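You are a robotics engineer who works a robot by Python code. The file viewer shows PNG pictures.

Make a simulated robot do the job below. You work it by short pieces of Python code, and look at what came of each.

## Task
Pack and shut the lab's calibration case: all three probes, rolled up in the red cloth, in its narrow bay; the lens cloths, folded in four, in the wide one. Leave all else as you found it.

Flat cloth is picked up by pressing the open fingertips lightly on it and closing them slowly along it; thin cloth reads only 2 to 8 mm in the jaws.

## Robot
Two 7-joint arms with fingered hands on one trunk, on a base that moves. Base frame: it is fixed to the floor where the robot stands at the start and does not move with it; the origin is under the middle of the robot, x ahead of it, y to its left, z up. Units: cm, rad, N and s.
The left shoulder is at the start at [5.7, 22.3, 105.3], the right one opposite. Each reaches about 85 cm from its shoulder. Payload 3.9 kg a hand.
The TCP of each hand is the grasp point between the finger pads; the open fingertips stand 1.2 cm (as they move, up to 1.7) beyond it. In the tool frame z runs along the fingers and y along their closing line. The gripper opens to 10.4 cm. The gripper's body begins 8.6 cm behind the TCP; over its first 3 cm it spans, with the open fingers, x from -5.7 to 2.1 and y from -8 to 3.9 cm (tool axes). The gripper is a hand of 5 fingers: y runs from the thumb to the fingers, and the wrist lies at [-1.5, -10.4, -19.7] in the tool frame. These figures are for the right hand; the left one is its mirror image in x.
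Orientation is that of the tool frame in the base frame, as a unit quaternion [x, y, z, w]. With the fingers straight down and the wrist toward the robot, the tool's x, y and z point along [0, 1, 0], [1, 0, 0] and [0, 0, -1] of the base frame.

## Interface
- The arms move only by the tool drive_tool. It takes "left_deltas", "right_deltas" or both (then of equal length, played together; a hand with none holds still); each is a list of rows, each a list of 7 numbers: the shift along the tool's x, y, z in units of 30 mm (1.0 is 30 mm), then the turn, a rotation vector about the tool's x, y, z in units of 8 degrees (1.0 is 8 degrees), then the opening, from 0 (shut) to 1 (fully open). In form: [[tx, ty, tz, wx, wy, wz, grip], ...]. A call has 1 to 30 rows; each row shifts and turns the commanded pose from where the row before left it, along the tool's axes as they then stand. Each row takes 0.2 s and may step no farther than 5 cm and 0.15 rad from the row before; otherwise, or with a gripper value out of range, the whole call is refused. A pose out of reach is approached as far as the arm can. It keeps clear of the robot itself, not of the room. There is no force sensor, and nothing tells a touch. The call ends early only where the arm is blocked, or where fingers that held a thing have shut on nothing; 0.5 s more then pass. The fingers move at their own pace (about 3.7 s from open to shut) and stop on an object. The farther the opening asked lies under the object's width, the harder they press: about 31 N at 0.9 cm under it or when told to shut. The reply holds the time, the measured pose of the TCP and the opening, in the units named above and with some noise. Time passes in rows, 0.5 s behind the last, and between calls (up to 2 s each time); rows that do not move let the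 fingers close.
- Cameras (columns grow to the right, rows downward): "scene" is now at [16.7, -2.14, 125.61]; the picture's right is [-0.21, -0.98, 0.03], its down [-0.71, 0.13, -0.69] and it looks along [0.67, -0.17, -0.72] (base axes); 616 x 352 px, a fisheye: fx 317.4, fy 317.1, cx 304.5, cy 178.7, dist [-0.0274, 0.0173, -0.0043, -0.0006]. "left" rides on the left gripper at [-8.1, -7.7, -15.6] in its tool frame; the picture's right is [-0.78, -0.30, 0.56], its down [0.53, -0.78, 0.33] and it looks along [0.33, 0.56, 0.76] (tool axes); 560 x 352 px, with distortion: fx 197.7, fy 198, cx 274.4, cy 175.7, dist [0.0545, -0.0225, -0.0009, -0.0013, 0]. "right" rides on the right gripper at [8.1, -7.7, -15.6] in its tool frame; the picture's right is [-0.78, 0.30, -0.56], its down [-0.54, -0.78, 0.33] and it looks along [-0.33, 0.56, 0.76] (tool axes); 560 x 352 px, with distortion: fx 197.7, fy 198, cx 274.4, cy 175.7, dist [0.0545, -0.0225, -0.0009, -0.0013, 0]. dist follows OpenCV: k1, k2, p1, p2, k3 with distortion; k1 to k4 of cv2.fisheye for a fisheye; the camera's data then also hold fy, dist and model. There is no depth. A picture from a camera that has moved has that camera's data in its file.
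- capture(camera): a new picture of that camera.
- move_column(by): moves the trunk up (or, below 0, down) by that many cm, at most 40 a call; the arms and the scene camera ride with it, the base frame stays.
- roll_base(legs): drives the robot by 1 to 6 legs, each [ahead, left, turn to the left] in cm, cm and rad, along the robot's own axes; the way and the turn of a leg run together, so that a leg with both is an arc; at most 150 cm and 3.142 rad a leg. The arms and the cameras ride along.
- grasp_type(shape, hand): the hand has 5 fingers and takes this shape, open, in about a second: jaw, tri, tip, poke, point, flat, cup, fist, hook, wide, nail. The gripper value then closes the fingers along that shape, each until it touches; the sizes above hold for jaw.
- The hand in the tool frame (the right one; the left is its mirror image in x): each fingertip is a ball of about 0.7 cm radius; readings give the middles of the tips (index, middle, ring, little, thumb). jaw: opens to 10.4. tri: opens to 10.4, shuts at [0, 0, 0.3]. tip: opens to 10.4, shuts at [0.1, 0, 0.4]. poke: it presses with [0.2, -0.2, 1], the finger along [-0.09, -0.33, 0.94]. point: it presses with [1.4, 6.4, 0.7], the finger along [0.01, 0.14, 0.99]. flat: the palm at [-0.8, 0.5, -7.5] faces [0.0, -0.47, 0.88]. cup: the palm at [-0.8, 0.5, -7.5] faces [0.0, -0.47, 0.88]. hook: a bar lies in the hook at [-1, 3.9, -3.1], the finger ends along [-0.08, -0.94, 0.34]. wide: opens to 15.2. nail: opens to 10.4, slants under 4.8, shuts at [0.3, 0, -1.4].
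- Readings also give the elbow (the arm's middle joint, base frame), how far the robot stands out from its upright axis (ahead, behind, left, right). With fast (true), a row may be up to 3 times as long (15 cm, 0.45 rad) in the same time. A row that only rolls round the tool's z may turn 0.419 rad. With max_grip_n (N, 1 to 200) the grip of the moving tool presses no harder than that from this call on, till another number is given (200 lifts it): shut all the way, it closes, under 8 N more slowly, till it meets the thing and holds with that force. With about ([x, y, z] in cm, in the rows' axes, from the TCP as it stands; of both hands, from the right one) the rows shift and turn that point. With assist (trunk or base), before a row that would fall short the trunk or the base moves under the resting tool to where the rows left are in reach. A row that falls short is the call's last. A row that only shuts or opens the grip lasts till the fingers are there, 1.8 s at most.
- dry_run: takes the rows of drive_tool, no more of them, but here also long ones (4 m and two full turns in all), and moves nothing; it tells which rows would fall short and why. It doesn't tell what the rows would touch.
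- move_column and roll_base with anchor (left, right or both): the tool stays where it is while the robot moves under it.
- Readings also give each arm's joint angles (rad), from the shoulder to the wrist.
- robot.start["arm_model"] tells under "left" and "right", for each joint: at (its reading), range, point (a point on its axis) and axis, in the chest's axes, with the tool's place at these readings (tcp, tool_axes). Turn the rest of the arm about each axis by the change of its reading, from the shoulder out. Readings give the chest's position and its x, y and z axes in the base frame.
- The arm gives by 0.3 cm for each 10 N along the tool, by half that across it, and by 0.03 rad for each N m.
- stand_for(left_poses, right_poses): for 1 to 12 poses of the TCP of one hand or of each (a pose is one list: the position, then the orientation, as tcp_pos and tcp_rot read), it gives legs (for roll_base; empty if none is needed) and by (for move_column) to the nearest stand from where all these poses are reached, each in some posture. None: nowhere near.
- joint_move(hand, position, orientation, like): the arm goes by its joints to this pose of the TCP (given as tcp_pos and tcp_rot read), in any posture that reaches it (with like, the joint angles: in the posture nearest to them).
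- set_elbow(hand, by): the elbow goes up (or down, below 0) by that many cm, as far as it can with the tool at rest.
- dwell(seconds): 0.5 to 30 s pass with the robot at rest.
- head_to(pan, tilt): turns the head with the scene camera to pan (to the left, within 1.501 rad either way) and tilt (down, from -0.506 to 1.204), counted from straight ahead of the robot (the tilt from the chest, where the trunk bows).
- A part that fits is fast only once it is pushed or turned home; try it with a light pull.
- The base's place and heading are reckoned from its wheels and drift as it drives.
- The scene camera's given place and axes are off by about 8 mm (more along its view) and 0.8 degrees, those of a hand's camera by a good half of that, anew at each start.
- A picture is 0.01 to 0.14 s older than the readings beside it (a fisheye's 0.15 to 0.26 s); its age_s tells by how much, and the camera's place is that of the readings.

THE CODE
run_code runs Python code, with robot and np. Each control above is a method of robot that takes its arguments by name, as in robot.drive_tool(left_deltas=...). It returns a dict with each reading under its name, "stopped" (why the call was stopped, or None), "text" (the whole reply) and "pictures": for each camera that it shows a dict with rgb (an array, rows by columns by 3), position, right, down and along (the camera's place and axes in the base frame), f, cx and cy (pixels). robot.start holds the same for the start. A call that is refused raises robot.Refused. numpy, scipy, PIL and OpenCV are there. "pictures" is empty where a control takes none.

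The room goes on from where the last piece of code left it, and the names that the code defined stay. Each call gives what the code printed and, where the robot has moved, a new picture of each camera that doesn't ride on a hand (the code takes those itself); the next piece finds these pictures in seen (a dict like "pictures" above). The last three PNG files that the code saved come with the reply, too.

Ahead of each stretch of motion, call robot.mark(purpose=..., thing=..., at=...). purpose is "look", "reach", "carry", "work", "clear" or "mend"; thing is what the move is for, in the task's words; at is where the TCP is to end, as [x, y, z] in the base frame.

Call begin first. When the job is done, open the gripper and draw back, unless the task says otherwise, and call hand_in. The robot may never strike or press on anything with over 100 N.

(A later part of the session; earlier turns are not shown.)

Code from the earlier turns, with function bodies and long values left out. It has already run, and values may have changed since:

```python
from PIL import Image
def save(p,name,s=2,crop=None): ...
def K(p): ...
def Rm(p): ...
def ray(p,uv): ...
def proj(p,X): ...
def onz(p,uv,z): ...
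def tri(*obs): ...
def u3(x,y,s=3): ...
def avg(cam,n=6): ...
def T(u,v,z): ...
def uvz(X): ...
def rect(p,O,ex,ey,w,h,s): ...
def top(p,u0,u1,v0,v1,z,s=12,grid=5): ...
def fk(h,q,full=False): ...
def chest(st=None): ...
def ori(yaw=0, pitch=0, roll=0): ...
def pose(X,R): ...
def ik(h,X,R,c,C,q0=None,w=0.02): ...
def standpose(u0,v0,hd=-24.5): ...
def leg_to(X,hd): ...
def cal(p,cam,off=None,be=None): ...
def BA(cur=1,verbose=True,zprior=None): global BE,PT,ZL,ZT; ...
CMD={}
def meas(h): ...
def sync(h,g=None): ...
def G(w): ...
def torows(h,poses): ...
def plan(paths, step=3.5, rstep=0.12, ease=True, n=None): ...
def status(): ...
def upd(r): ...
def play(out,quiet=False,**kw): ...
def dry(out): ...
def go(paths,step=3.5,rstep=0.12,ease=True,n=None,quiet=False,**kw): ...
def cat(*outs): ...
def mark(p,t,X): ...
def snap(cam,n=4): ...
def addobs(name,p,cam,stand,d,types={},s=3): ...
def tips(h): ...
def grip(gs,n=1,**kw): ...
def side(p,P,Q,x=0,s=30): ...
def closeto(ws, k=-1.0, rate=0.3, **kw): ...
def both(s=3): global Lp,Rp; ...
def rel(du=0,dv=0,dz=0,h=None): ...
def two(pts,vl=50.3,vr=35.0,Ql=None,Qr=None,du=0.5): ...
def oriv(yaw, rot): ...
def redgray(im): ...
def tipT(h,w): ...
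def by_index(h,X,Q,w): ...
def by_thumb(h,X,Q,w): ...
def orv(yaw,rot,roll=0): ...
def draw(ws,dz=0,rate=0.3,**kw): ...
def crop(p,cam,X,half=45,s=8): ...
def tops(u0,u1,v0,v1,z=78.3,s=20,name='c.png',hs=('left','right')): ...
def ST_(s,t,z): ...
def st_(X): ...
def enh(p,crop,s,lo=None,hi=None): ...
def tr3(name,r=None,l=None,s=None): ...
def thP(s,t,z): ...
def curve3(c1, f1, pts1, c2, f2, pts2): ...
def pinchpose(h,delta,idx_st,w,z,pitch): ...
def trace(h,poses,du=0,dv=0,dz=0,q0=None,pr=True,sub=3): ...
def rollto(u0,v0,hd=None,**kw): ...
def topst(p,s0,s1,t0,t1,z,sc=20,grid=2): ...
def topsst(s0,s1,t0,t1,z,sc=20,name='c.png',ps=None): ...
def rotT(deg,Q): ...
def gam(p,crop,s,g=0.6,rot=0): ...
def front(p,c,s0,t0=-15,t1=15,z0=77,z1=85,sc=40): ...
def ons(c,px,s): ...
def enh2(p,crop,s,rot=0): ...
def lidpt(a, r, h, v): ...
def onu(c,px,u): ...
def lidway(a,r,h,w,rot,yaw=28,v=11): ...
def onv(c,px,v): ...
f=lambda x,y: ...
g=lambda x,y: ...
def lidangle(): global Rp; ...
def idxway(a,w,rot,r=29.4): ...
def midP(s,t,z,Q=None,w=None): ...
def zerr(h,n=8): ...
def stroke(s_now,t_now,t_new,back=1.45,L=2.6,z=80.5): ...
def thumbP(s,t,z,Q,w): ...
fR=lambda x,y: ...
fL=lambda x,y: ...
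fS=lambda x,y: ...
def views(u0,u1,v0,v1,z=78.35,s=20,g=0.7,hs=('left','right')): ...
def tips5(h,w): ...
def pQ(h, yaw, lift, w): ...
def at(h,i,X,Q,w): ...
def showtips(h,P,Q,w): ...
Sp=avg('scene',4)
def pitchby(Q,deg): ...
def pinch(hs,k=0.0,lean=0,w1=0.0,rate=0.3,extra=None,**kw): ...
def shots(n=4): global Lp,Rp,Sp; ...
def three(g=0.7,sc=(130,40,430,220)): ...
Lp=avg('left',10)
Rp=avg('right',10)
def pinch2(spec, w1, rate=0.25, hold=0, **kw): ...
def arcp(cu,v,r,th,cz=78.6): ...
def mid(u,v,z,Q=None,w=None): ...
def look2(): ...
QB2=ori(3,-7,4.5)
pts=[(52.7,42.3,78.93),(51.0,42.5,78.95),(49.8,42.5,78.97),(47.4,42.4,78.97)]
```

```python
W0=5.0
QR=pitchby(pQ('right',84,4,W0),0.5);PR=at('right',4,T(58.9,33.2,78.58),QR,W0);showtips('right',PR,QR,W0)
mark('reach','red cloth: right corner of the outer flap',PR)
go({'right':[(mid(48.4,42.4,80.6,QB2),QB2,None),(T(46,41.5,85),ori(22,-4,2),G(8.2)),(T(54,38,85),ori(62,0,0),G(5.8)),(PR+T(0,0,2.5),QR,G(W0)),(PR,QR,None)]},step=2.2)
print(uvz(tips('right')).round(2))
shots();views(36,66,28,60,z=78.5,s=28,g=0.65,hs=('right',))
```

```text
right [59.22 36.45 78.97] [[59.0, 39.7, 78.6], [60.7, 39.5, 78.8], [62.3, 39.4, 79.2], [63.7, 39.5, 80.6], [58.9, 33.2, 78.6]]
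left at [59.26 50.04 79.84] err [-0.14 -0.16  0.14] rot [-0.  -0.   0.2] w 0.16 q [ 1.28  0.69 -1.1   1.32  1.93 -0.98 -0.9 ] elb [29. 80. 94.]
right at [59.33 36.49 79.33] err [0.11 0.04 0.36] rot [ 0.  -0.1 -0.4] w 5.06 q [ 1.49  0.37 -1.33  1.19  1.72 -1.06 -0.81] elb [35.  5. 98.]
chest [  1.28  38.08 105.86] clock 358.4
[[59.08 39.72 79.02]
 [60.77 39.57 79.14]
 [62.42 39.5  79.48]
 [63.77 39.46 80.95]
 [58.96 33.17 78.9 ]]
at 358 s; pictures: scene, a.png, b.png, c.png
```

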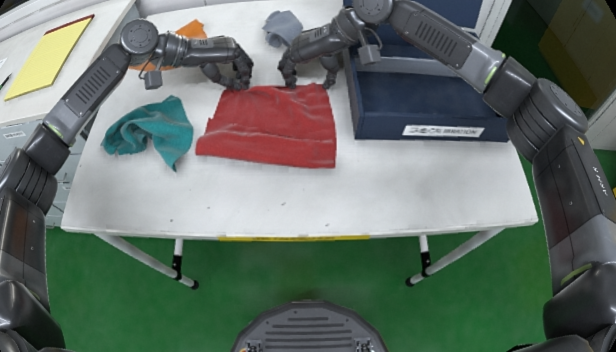

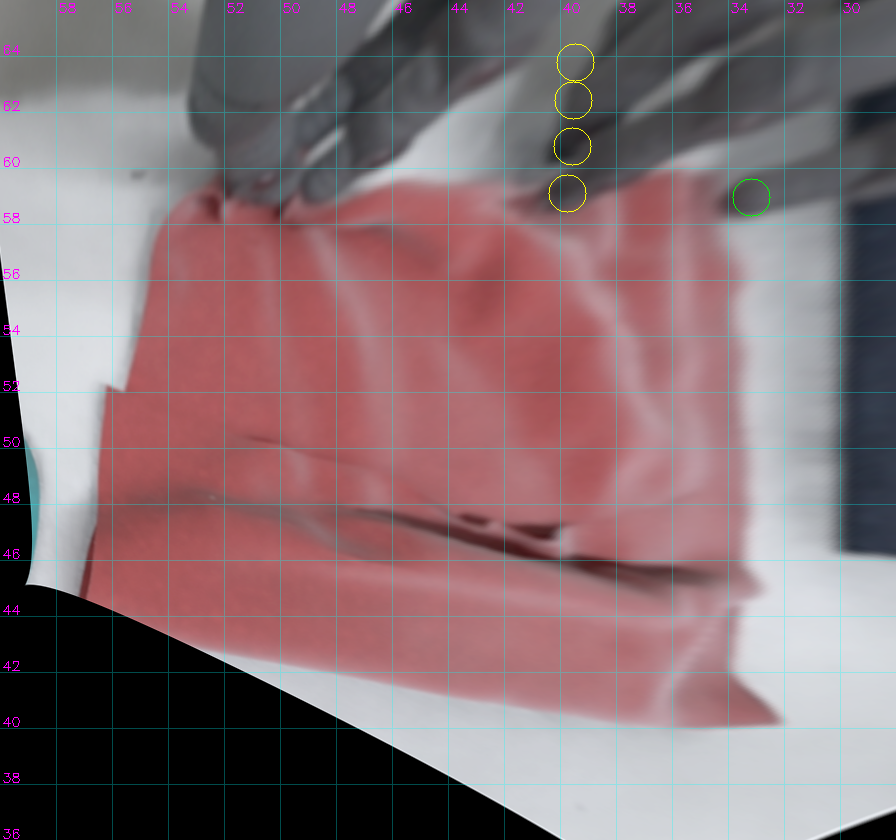

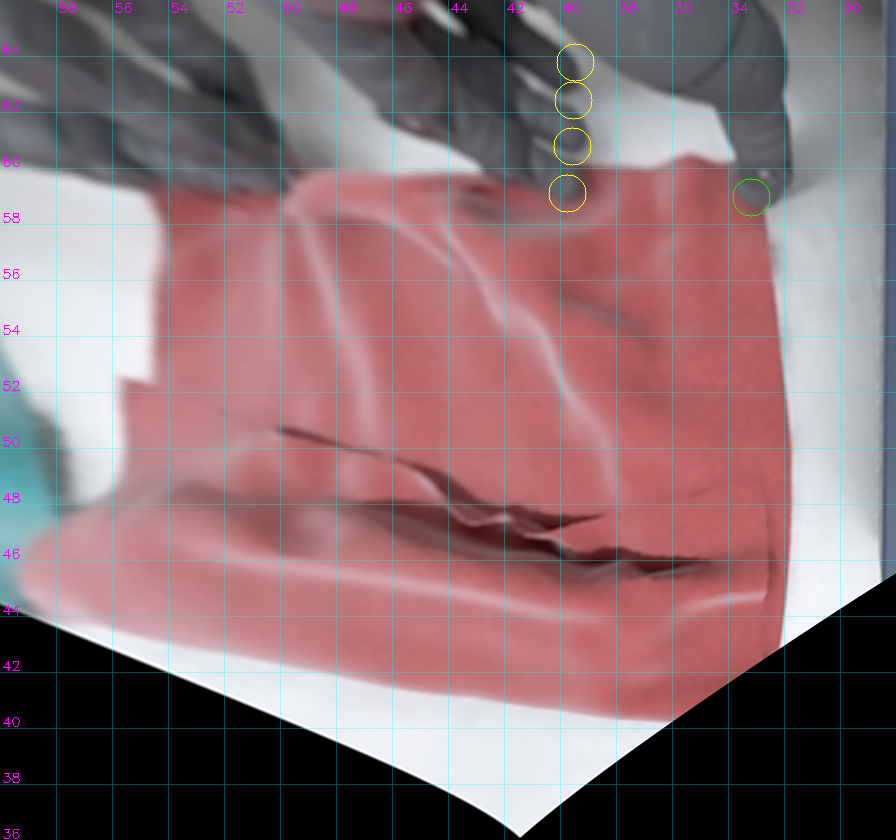

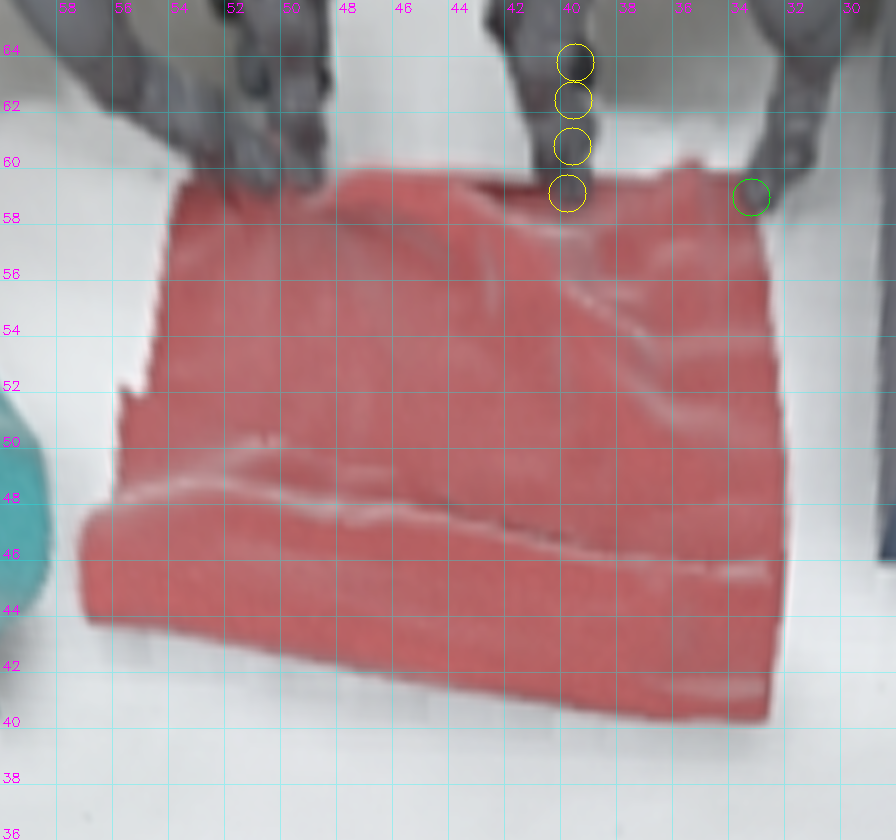

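```python
PR=at('right',4,T(57.9,33.8,78.58),QR,W0)
go({'right':[(rel(0,0,0.9,'right'),None,None),(PR+T(0,0,0.9),None,None),(PR,pitchby(QR,-0.5),None)]},n=6,quiet=True)
print(uvz(tips('right')).round(2))
pinch2({'right':(0.3,0,0)},0.0,hold=2,max_grip_n=15)
print(uvz(tips('right')).round(2))
shots();Image.fromarray(gam(Rp,(60,60,360,340),4,0.7)).save('a.png');Image.fromarray(gam(Lp,(200,60,420,280),4,0.7)).save('b.png');Image.fromarray(gam(Sp,(170,50,380,190),6,0.7)).save('c.png')
```

```text
[[58.12 40.31 79.03]
 [59.81 40.15 79.15]
 [61.46 40.09 79.49]
 [62.8  40.05 80.96]
 [57.98 33.76 78.98]]
left at [59.36 50.02 79.78] err [-0.04 -0.18  0.08] rot [-0.  -0.   0.2] w 0.16 q [ 1.28  0.69 -1.1   1.31  1.93 -0.98 -0.91] elb [29. 80. 94.]
right at [58.42 37.83 79.27] err [0.12 0.03 0.3 ] rot [ 0.1  0.  -0.4] w 0.55 q [ 1.5   0.36 -1.36  1.23  1.7  -1.03 -0.75] elb [35.  6. 98.]
chest [  1.3   38.09 105.92] clock 366.3
[[57.97 38.82 78.96]
 [59.65 38.46 79.04]
 [61.07 38.15 79.45]
 [62.67 38.1  80.74]
 [58.29 37.69 79.27]]
at 366 s; pictures: scene, a.png, b.png, c.png
```

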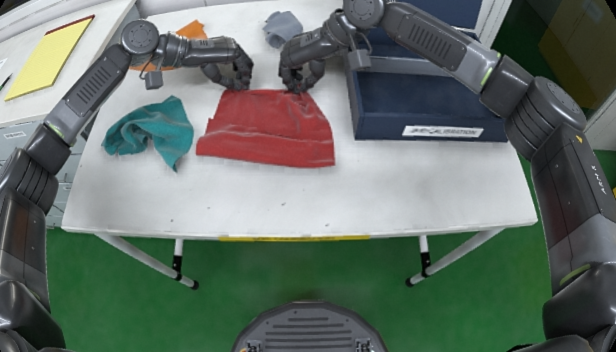

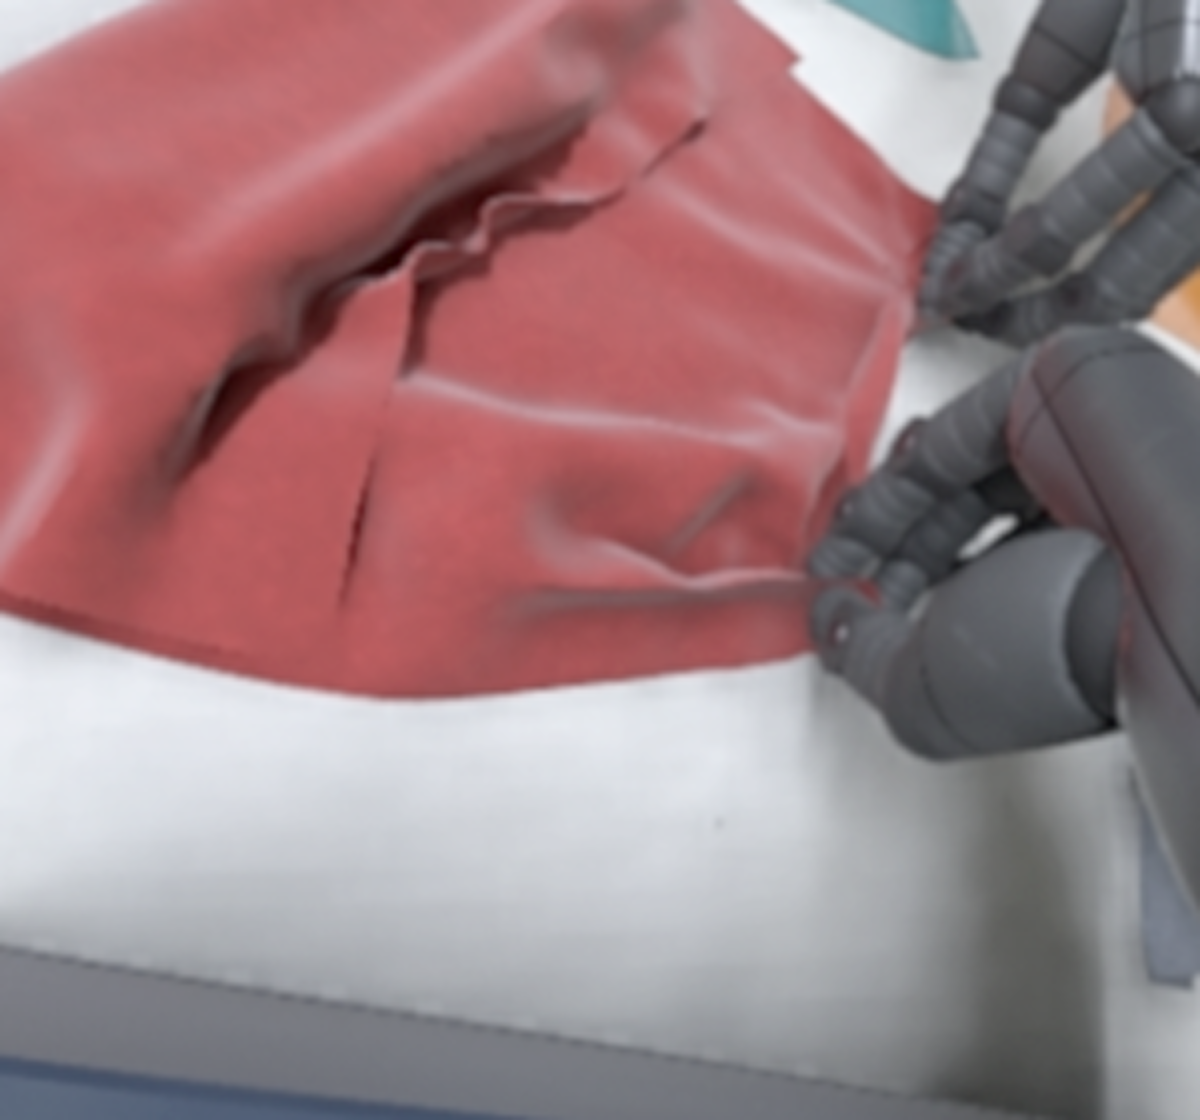

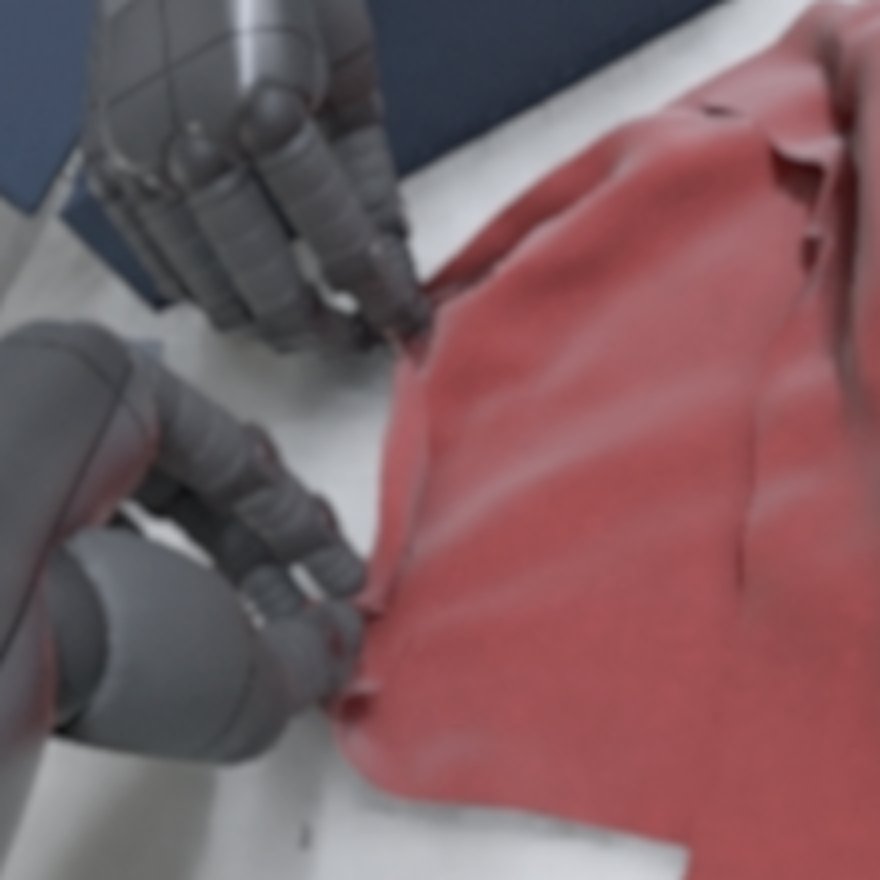

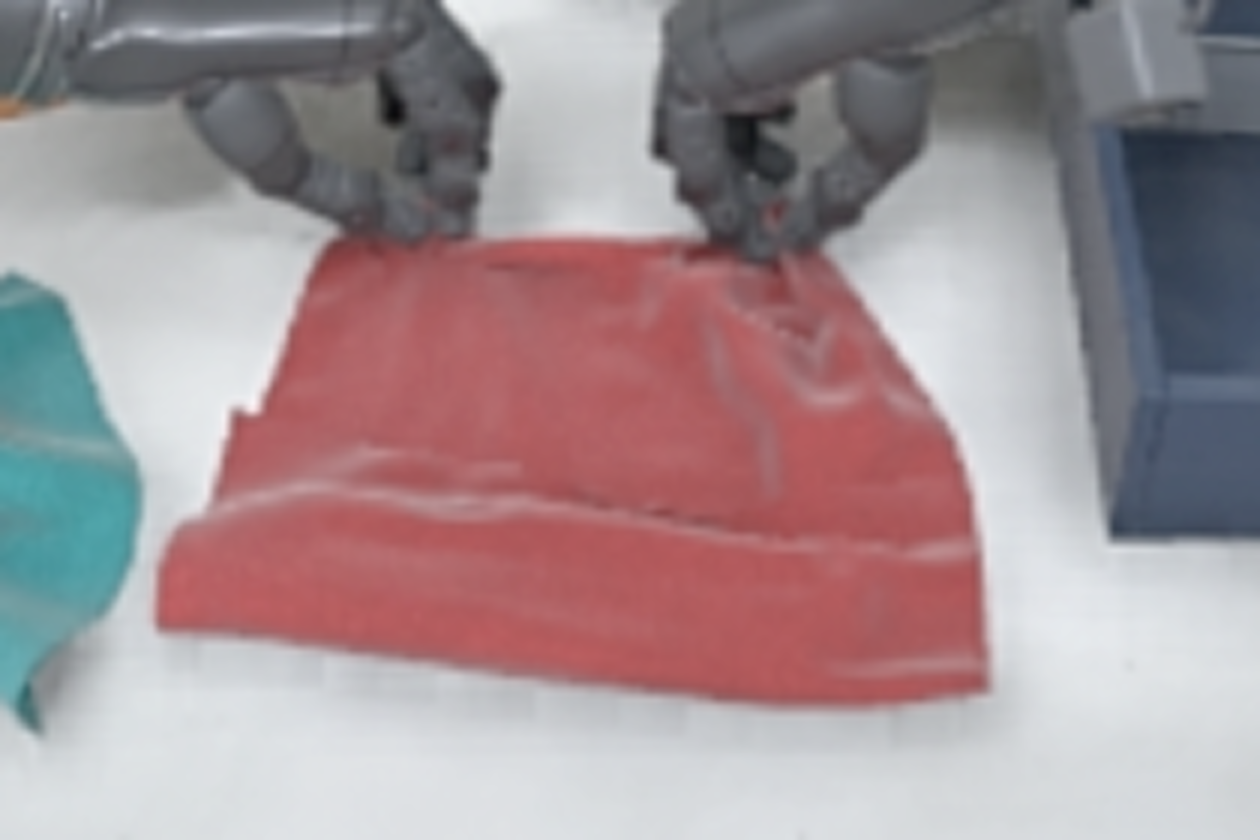

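```python
QLa=pitchby(pQ('left',-72,0,0),6);QLb=pitchby(pQ('left',-70,6,0),4);QRa=pQ('right',82,4,0);QRb=pQ('right',80,18,0)
mark('work','roll the red cloth over the probes',T(37.5,37.6,81.5))
go({'left':[(arcp(49.3,50.2,9.9,150),CMD['left'][1],None),(arcp(49.3,50.2,9.6,110),QLa,None),(arcp(49.2,50.2,9.4,65),QLa,None),(arcp(49.2,50.2,9.2,25),QLb,None)],
    'right':[(arcp(47.0,37.8,11.2,153),CMD['right'][1],None),(arcp(47.0,37.7,10.9,110),QRa,None),(arcp(46.9,37.6,10.6,63),QRa,None),(arcp(46.8,37.6,10.3,23),QRb,None)]},step=1.5)
shots();
Image.fromarray(gam(Lp,(180,60,420,340),4,0.7)).save('a.png');Image.fromarray(gam(Rp,(140,60,380,340),4,0.7)).save('b.png');Image.fromarray(gam(Sp,(170,80,380,220),6,0.7)).save('c.png')
```

```text
left at [40.77 50.02 82.62] err [-0.09 -0.18  0.13] rot [-0.1  0.   0.1] w 0.16 q [ 1.27  1.13 -1.23  2.26  1.39 -0.79 -0.16] elb [20. 89. 99.]
right at [37.42 37.65 82.77] err [0.1  0.05 0.15] rot [ 0.   0.3 -0.2] w 0.45 q [ 1.41  0.76 -1.45  2.37  0.83 -0.9   0.26] elb [29. -6. 97.]
chest [  1.21  38.07 105.78] clock 371.6
at 372 s; pictures: scene, a.png, b.png, c.png
```

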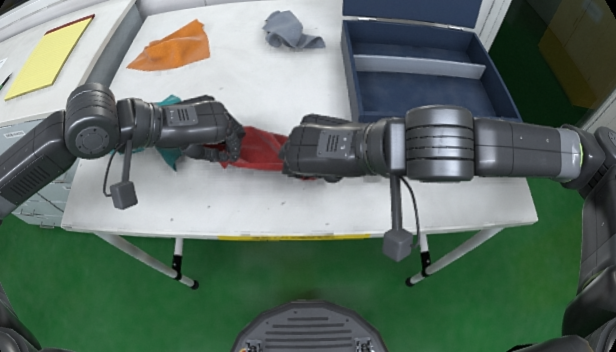

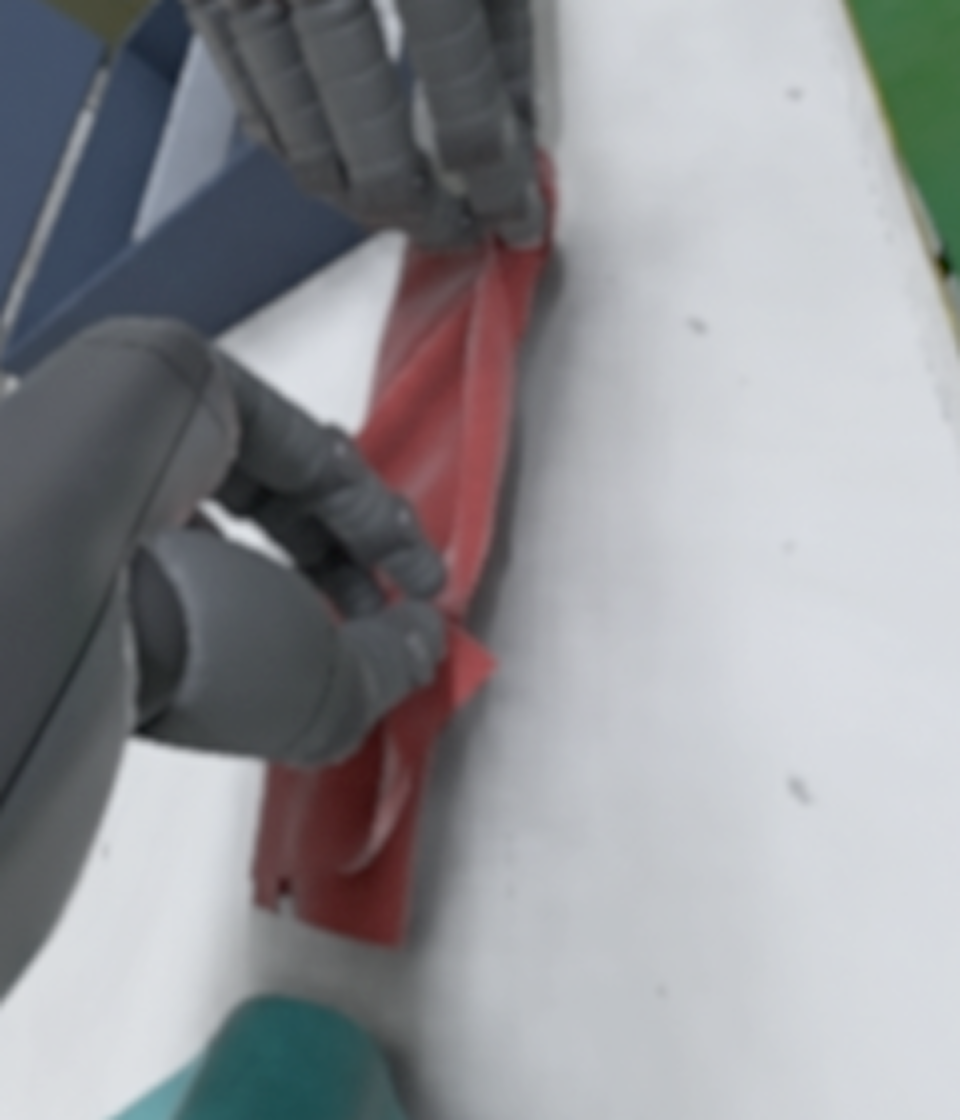

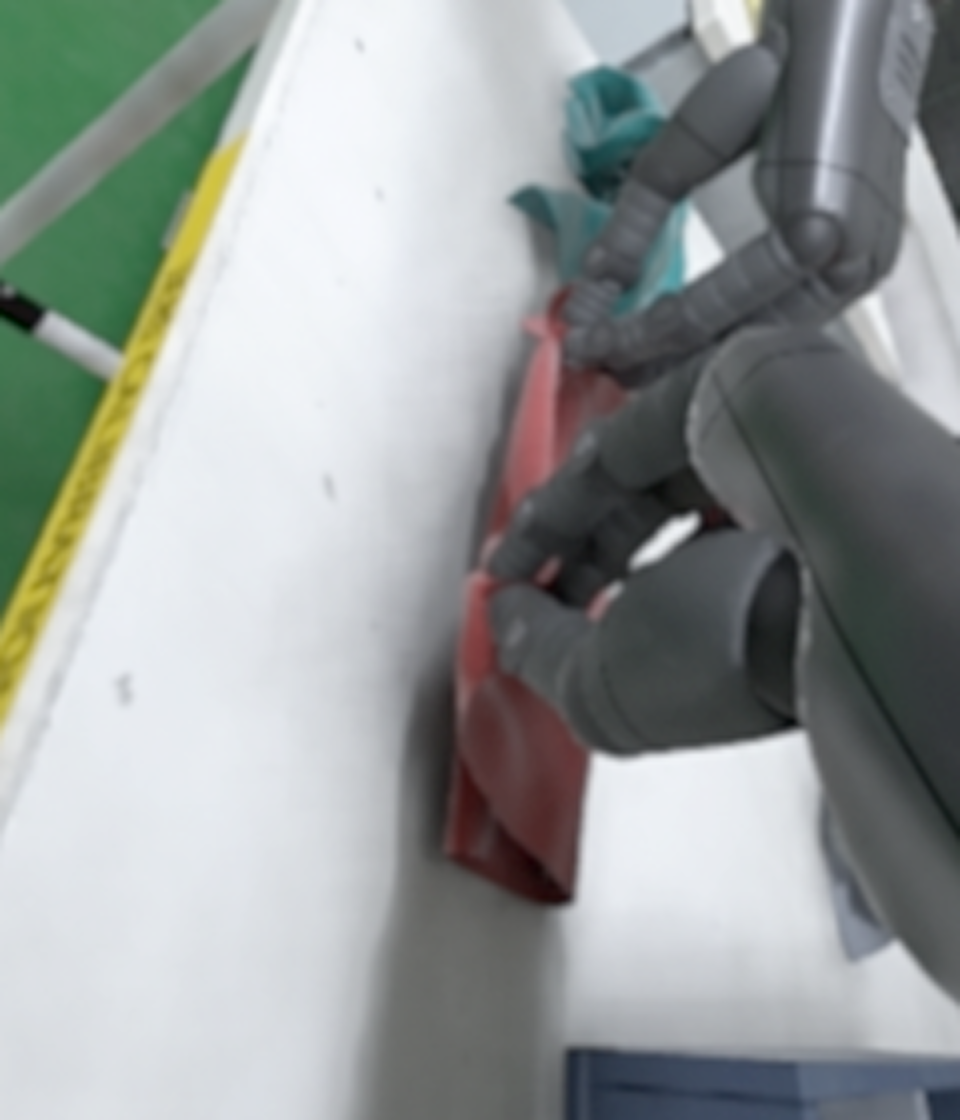

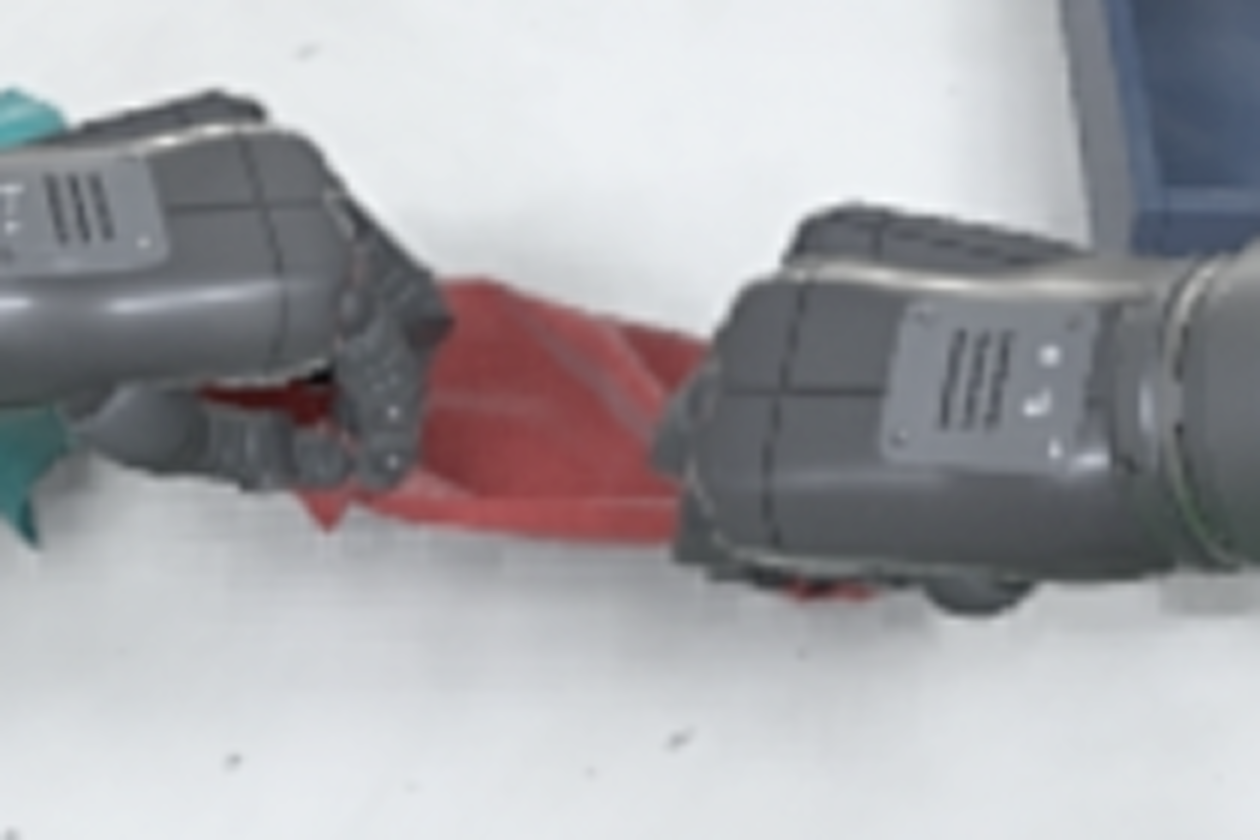

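```python
views(32,56,28,60,z=78.6,s=30,g=0.55,hs=('right','left'))
```

```text
at 372 s; pictures: a.png, b.png, c.png
```

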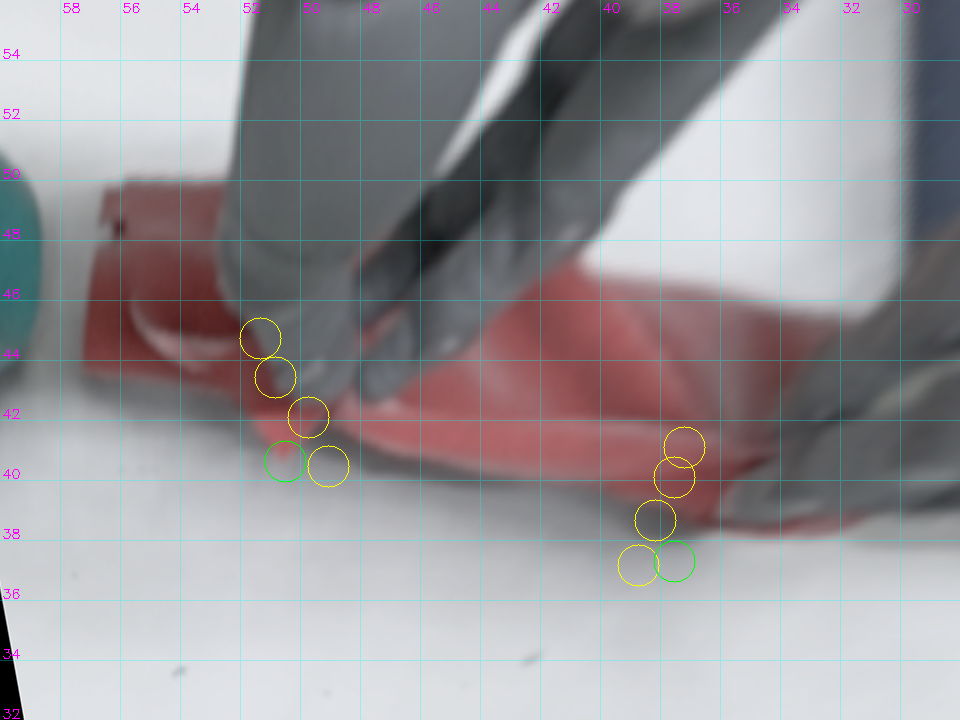

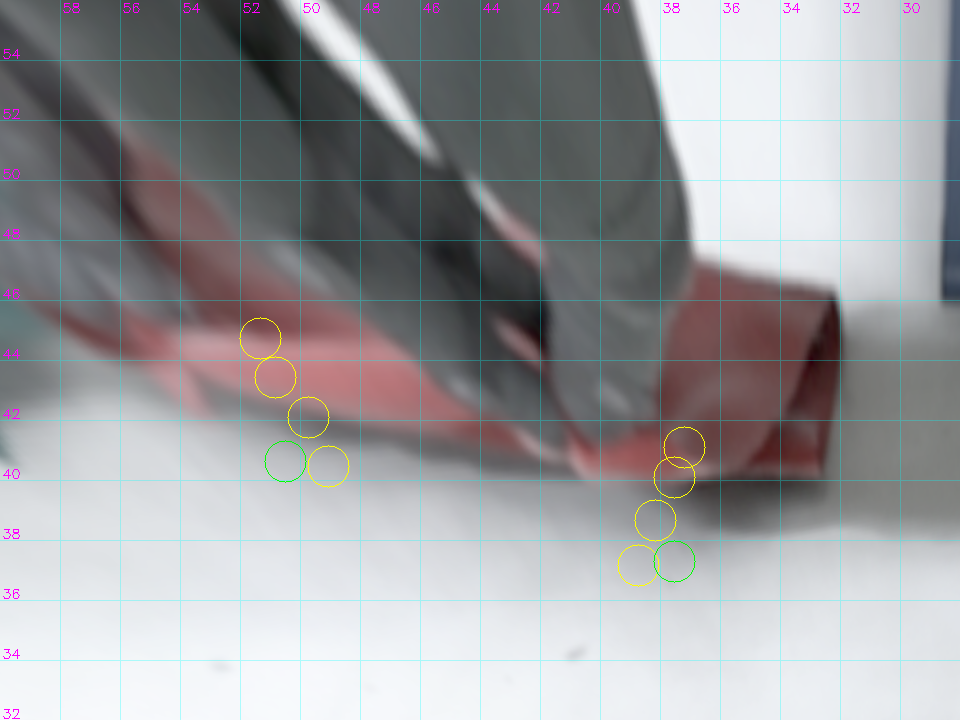

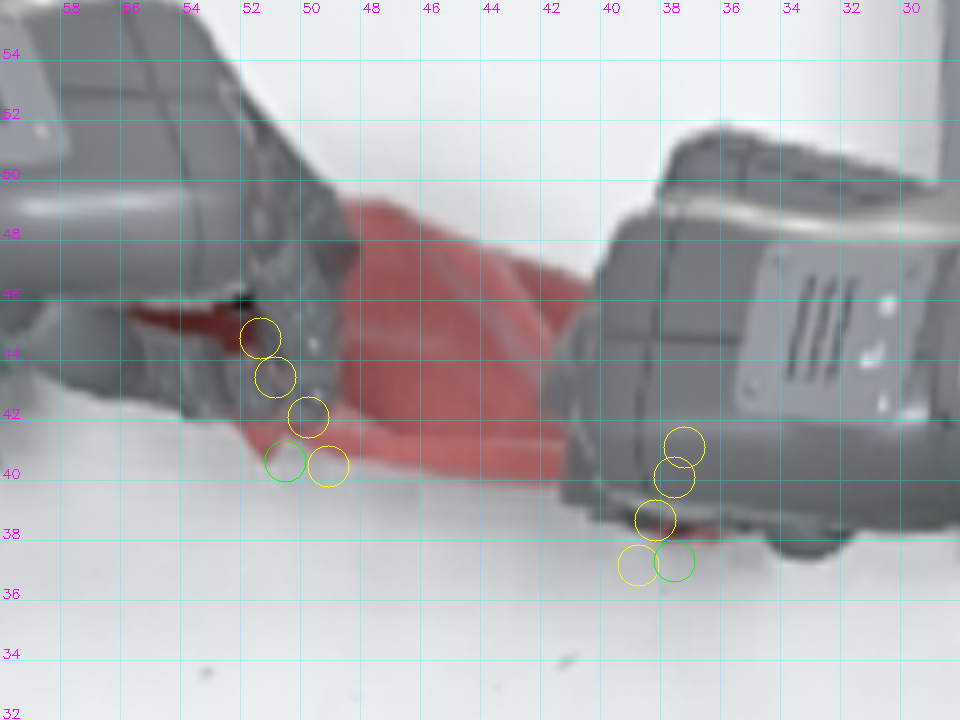

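```python
QLc=pitchby(pQ('left',-78,17,0),3);QRc=pitchby(pQ('right',84,10,0),3)
PLc=T(39.9,50.2,79.35);PRc=T(36.5,37.6,79.3)
mark('work','roll the red cloth over the probes',PRc)
go({'left':[(T(40.0,50.2,80.8),QLc,None),(PLc,QLc,None)],'right':[(T(36.6,37.6,80.8),QRc,None),(PRc,QRc,None)]},n=6)
mark('clear','red cloth',T(37,34.5,85))
QLd=pitchby(pQ('left',-78,17,4.6),1.5);QRd=pitchby(pQ('right',84,10,4.6),1.5)
PLd=at('left',4,T(39.3,55.2,78.85),QLd,4.6);PRd=at('right',4,T(36.2,32.6,78.85),QRd,4.6)
showtips('left',PLd,QLd,4.6);showtips('right',PRd,QRd,4.6)
go({'left':[(PLd,QLd,G(4.6))],'right':[(PRd,QRd,G(4.6))]},n=10,ease=False,quiet=True)
go({'left':[(PLd+T(0,0.5,4),QLd,None),(T(43,62,90),ori(-45,1,0),G(6))],'right':[(PRd+T(0,0,4),QRd,G(5)),(T(41,40,86),ori(35,0,0),G(7.5))]},step=2.5)
shots();views(30,54,28,60,z=78.5,s=30,g=0.7,hs=())
```

```text
left at [39.85 49.98 79.46] err [-0.05 -0.22  0.11] rot [-0.2  0.2 -0. ] w 0.16 q [ 1.14  1.19 -1.27  2.31  1.2  -0.59 -0.32] elb [17. 90. 98.]
right at [36.63 37.69 79.46] err [0.13 0.09 0.16] rot [ 0.1  0.1 -0.3] w 0.36 q [ 1.39  0.78 -1.51  2.26  1.07 -0.74  0.04] elb [28. -6. 97.]
chest [  1.22  38.07 105.79] clock 373.2
left [39.83 52.19 79.34] [[40.0, 49.1, 79.0], [41.6, 49.5, 79.5], [43.0, 49.8, 80.3], [44.0, 49.9, 82.0], [39.3, 55.2, 78.8]]
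right [36.46 35.65 79.32] [[36.2, 38.7, 79.0], [37.9, 38.5, 79.3], [39.5, 38.4, 79.9], [40.7, 38.4, 81.4], [36.2, 32.6, 78.8]]
left at [42.93 61.84 90.08] err [-0.07 -0.16  0.08] rot [ 0.1 -0.2  0.1] w 5.92 q [ 1.46  1.32 -1.1   2.18  1.58 -1.12  0.08] elb [ 15.  91. 103.]
right at [41.12 40.14 86.16] err [0.12 0.14 0.16] rot [ 0.1  0.1 -0.1] w 7.46 q [ 1.61  0.45 -1.42  2.16  0.96 -1.4   1.09] elb [ 35.   3. 102.]
chest [  1.25  38.13 105.73] clock 378.6
at 379 s; pictures: scene, a.png, b.png, c.png
```

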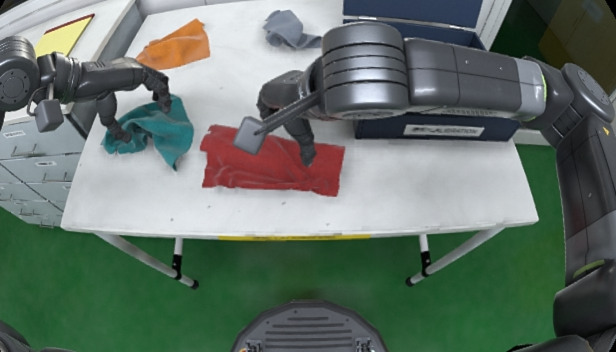

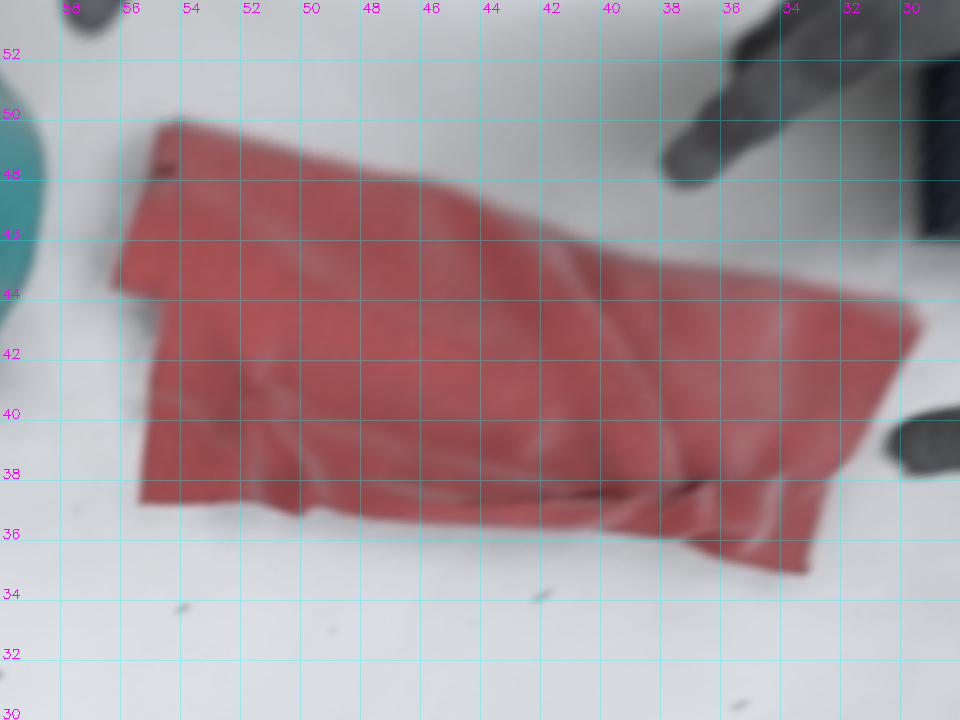

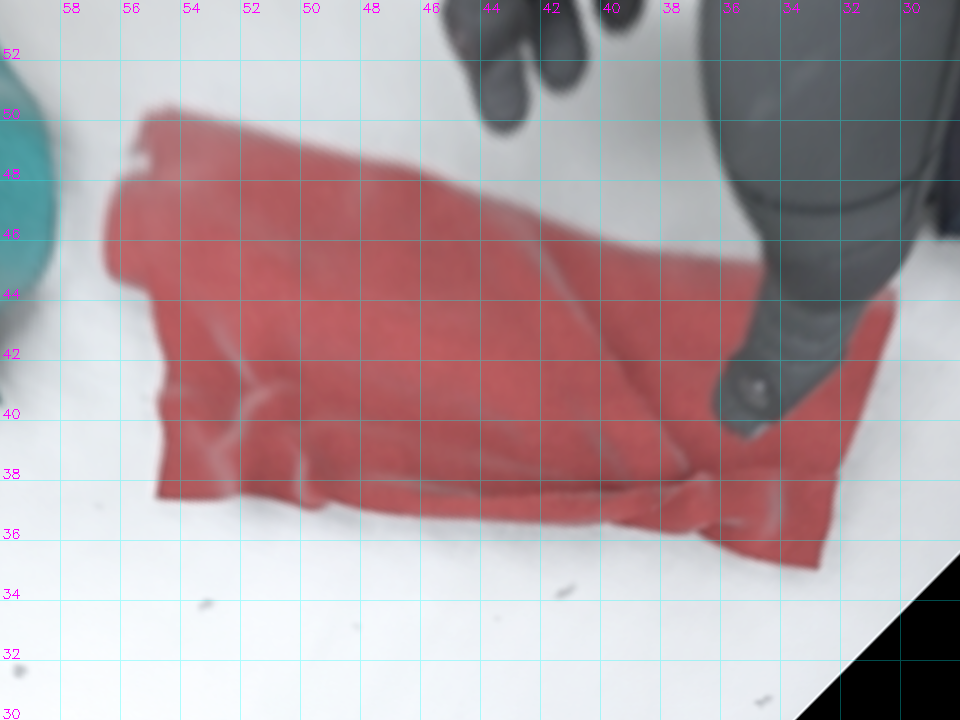

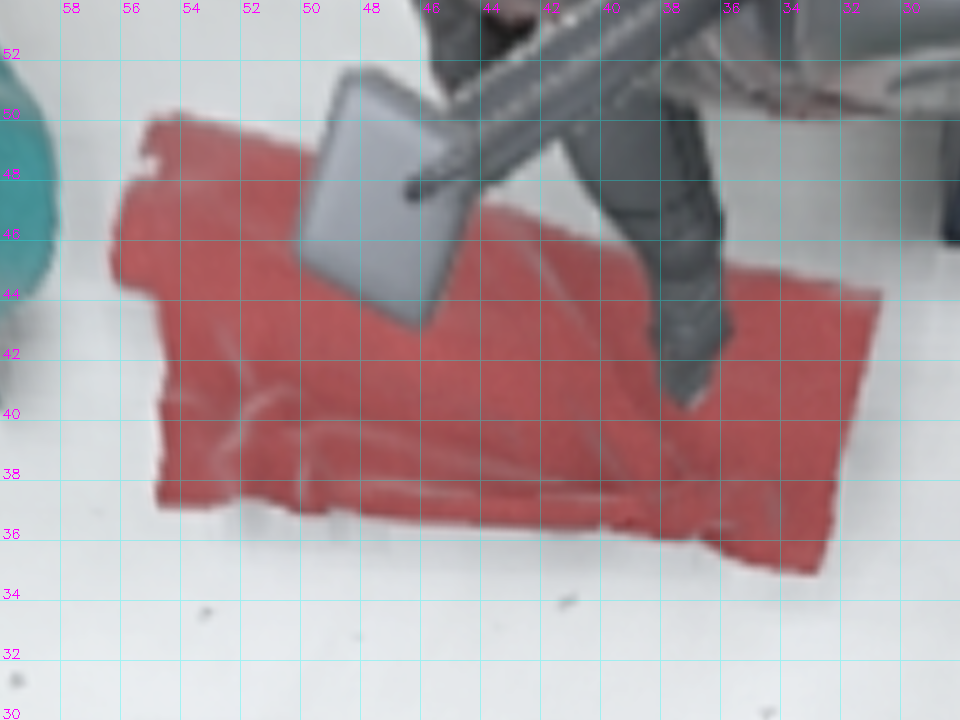

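```python
shots(10)
Image.fromarray(gam(Rp,(150,120,350,320),5,0.65)).save('a.png');Image.fromarray(gam(Lp,(260,70,400,220),7,0.65)).save('b.png');Image.fromarray(gam(Sp,(190,110,360,210),7,0.65)).save('c.png')
```

```text
at 379 s; pictures: a.png, b.png, c.png
```

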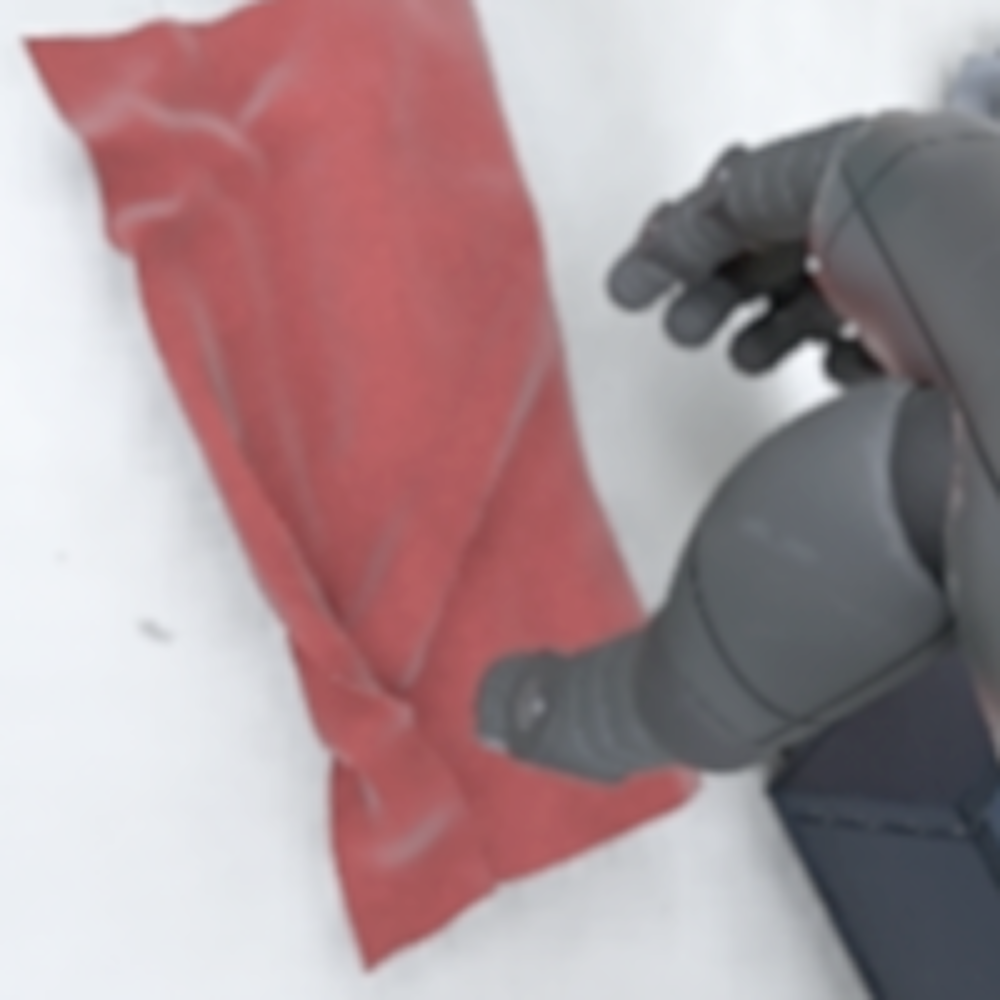

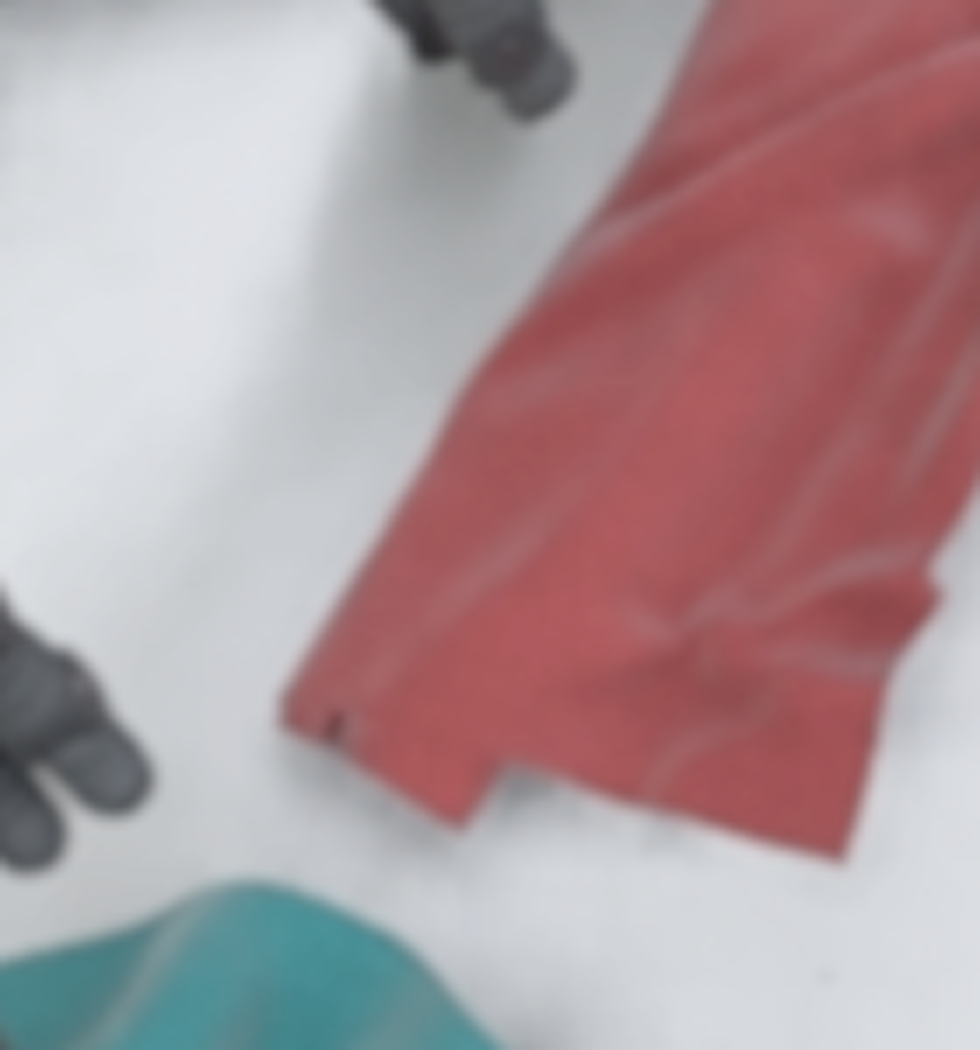

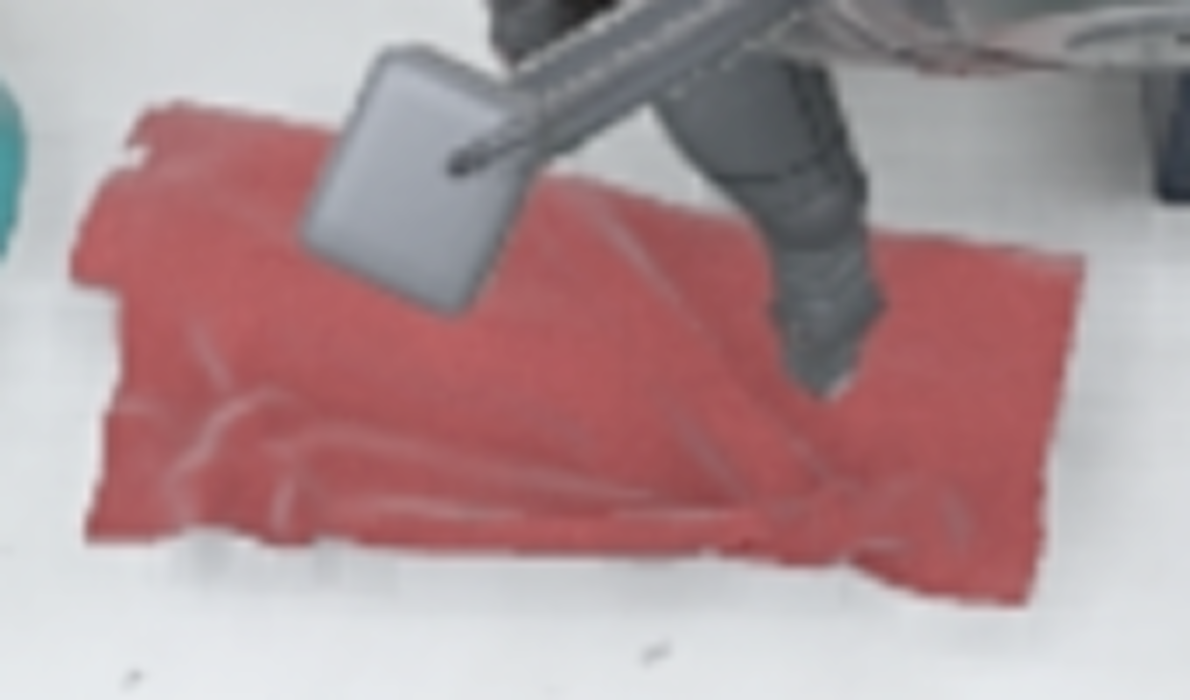

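```python
Qd=ori(-13,0.5,1.5);Pd=T(44.05,43.6,79.33)
c_now,C_now=chest();print(trace('right',[(CMD['right'][0],CMD['right'][1]),(Pd+T(0,0,4),Qd),(Pd,Qd)]))
mark('reach','red roll with the three probes',Pd)
go({'right':[(Pd+T(0,0,4.2),Qd,G(6.9)),(Pd,Qd,G(6.9))],'left':[(T(43,66,91),ori(-40,1,0),G(7)),(T(43,67,91),ori(-38,1,0),G(7.5))]},step=2)
print(uvz(tips('right')).round(2))
shots();Image.fromarray(gam(Rp,(120,90,380,340),4,0.7)).save('a.png');Image.fromarray(gam(Lp,(260,20,460,220),5,0.7)).save('b.png')
```

```text
right [41. 40. 86.] [ 1.61  0.46 -1.42  2.17  0.96 -1.4   1.08] err 0.00
   right [44. 44. 83.] [ 1.55  0.1  -1.47  1.89  0.77 -1.91  1.84] err 0.00
   right [44. 44. 79.] [ 1.49  0.11 -1.54  1.88  0.7  -1.85  1.86] err 0.00
(np.float64(0.0), np.float64(0.1))
left at [42.96 66.84 91.08] err [-0.04 -0.16  0.08] rot [-0.3  0.2 -0.1] w 7.47 q [ 1.46  1.44 -1.07  2.14  1.63 -1.11  0.06] elb [ 12.  92. 104.]
right at [44.14 43.68 79.49] err [0.09 0.08 0.16] rot [-0.1 -0.  -0.3] w 6.92 q [ 1.62  0.1  -1.66  1.87  0.83 -1.76  1.97] elb [ 37.  14. 101.]
chest [  1.24  38.23 105.8 ] clock 381.2
[[48.31 43.34 79.18]
 [47.94 41.65 79.07]
 [47.62 40.02 79.42]
 [47.09 38.65 80.69]
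 [40.03 44.66 79.12]]
at 381 s; pictures: scene, a.png, b.png
```

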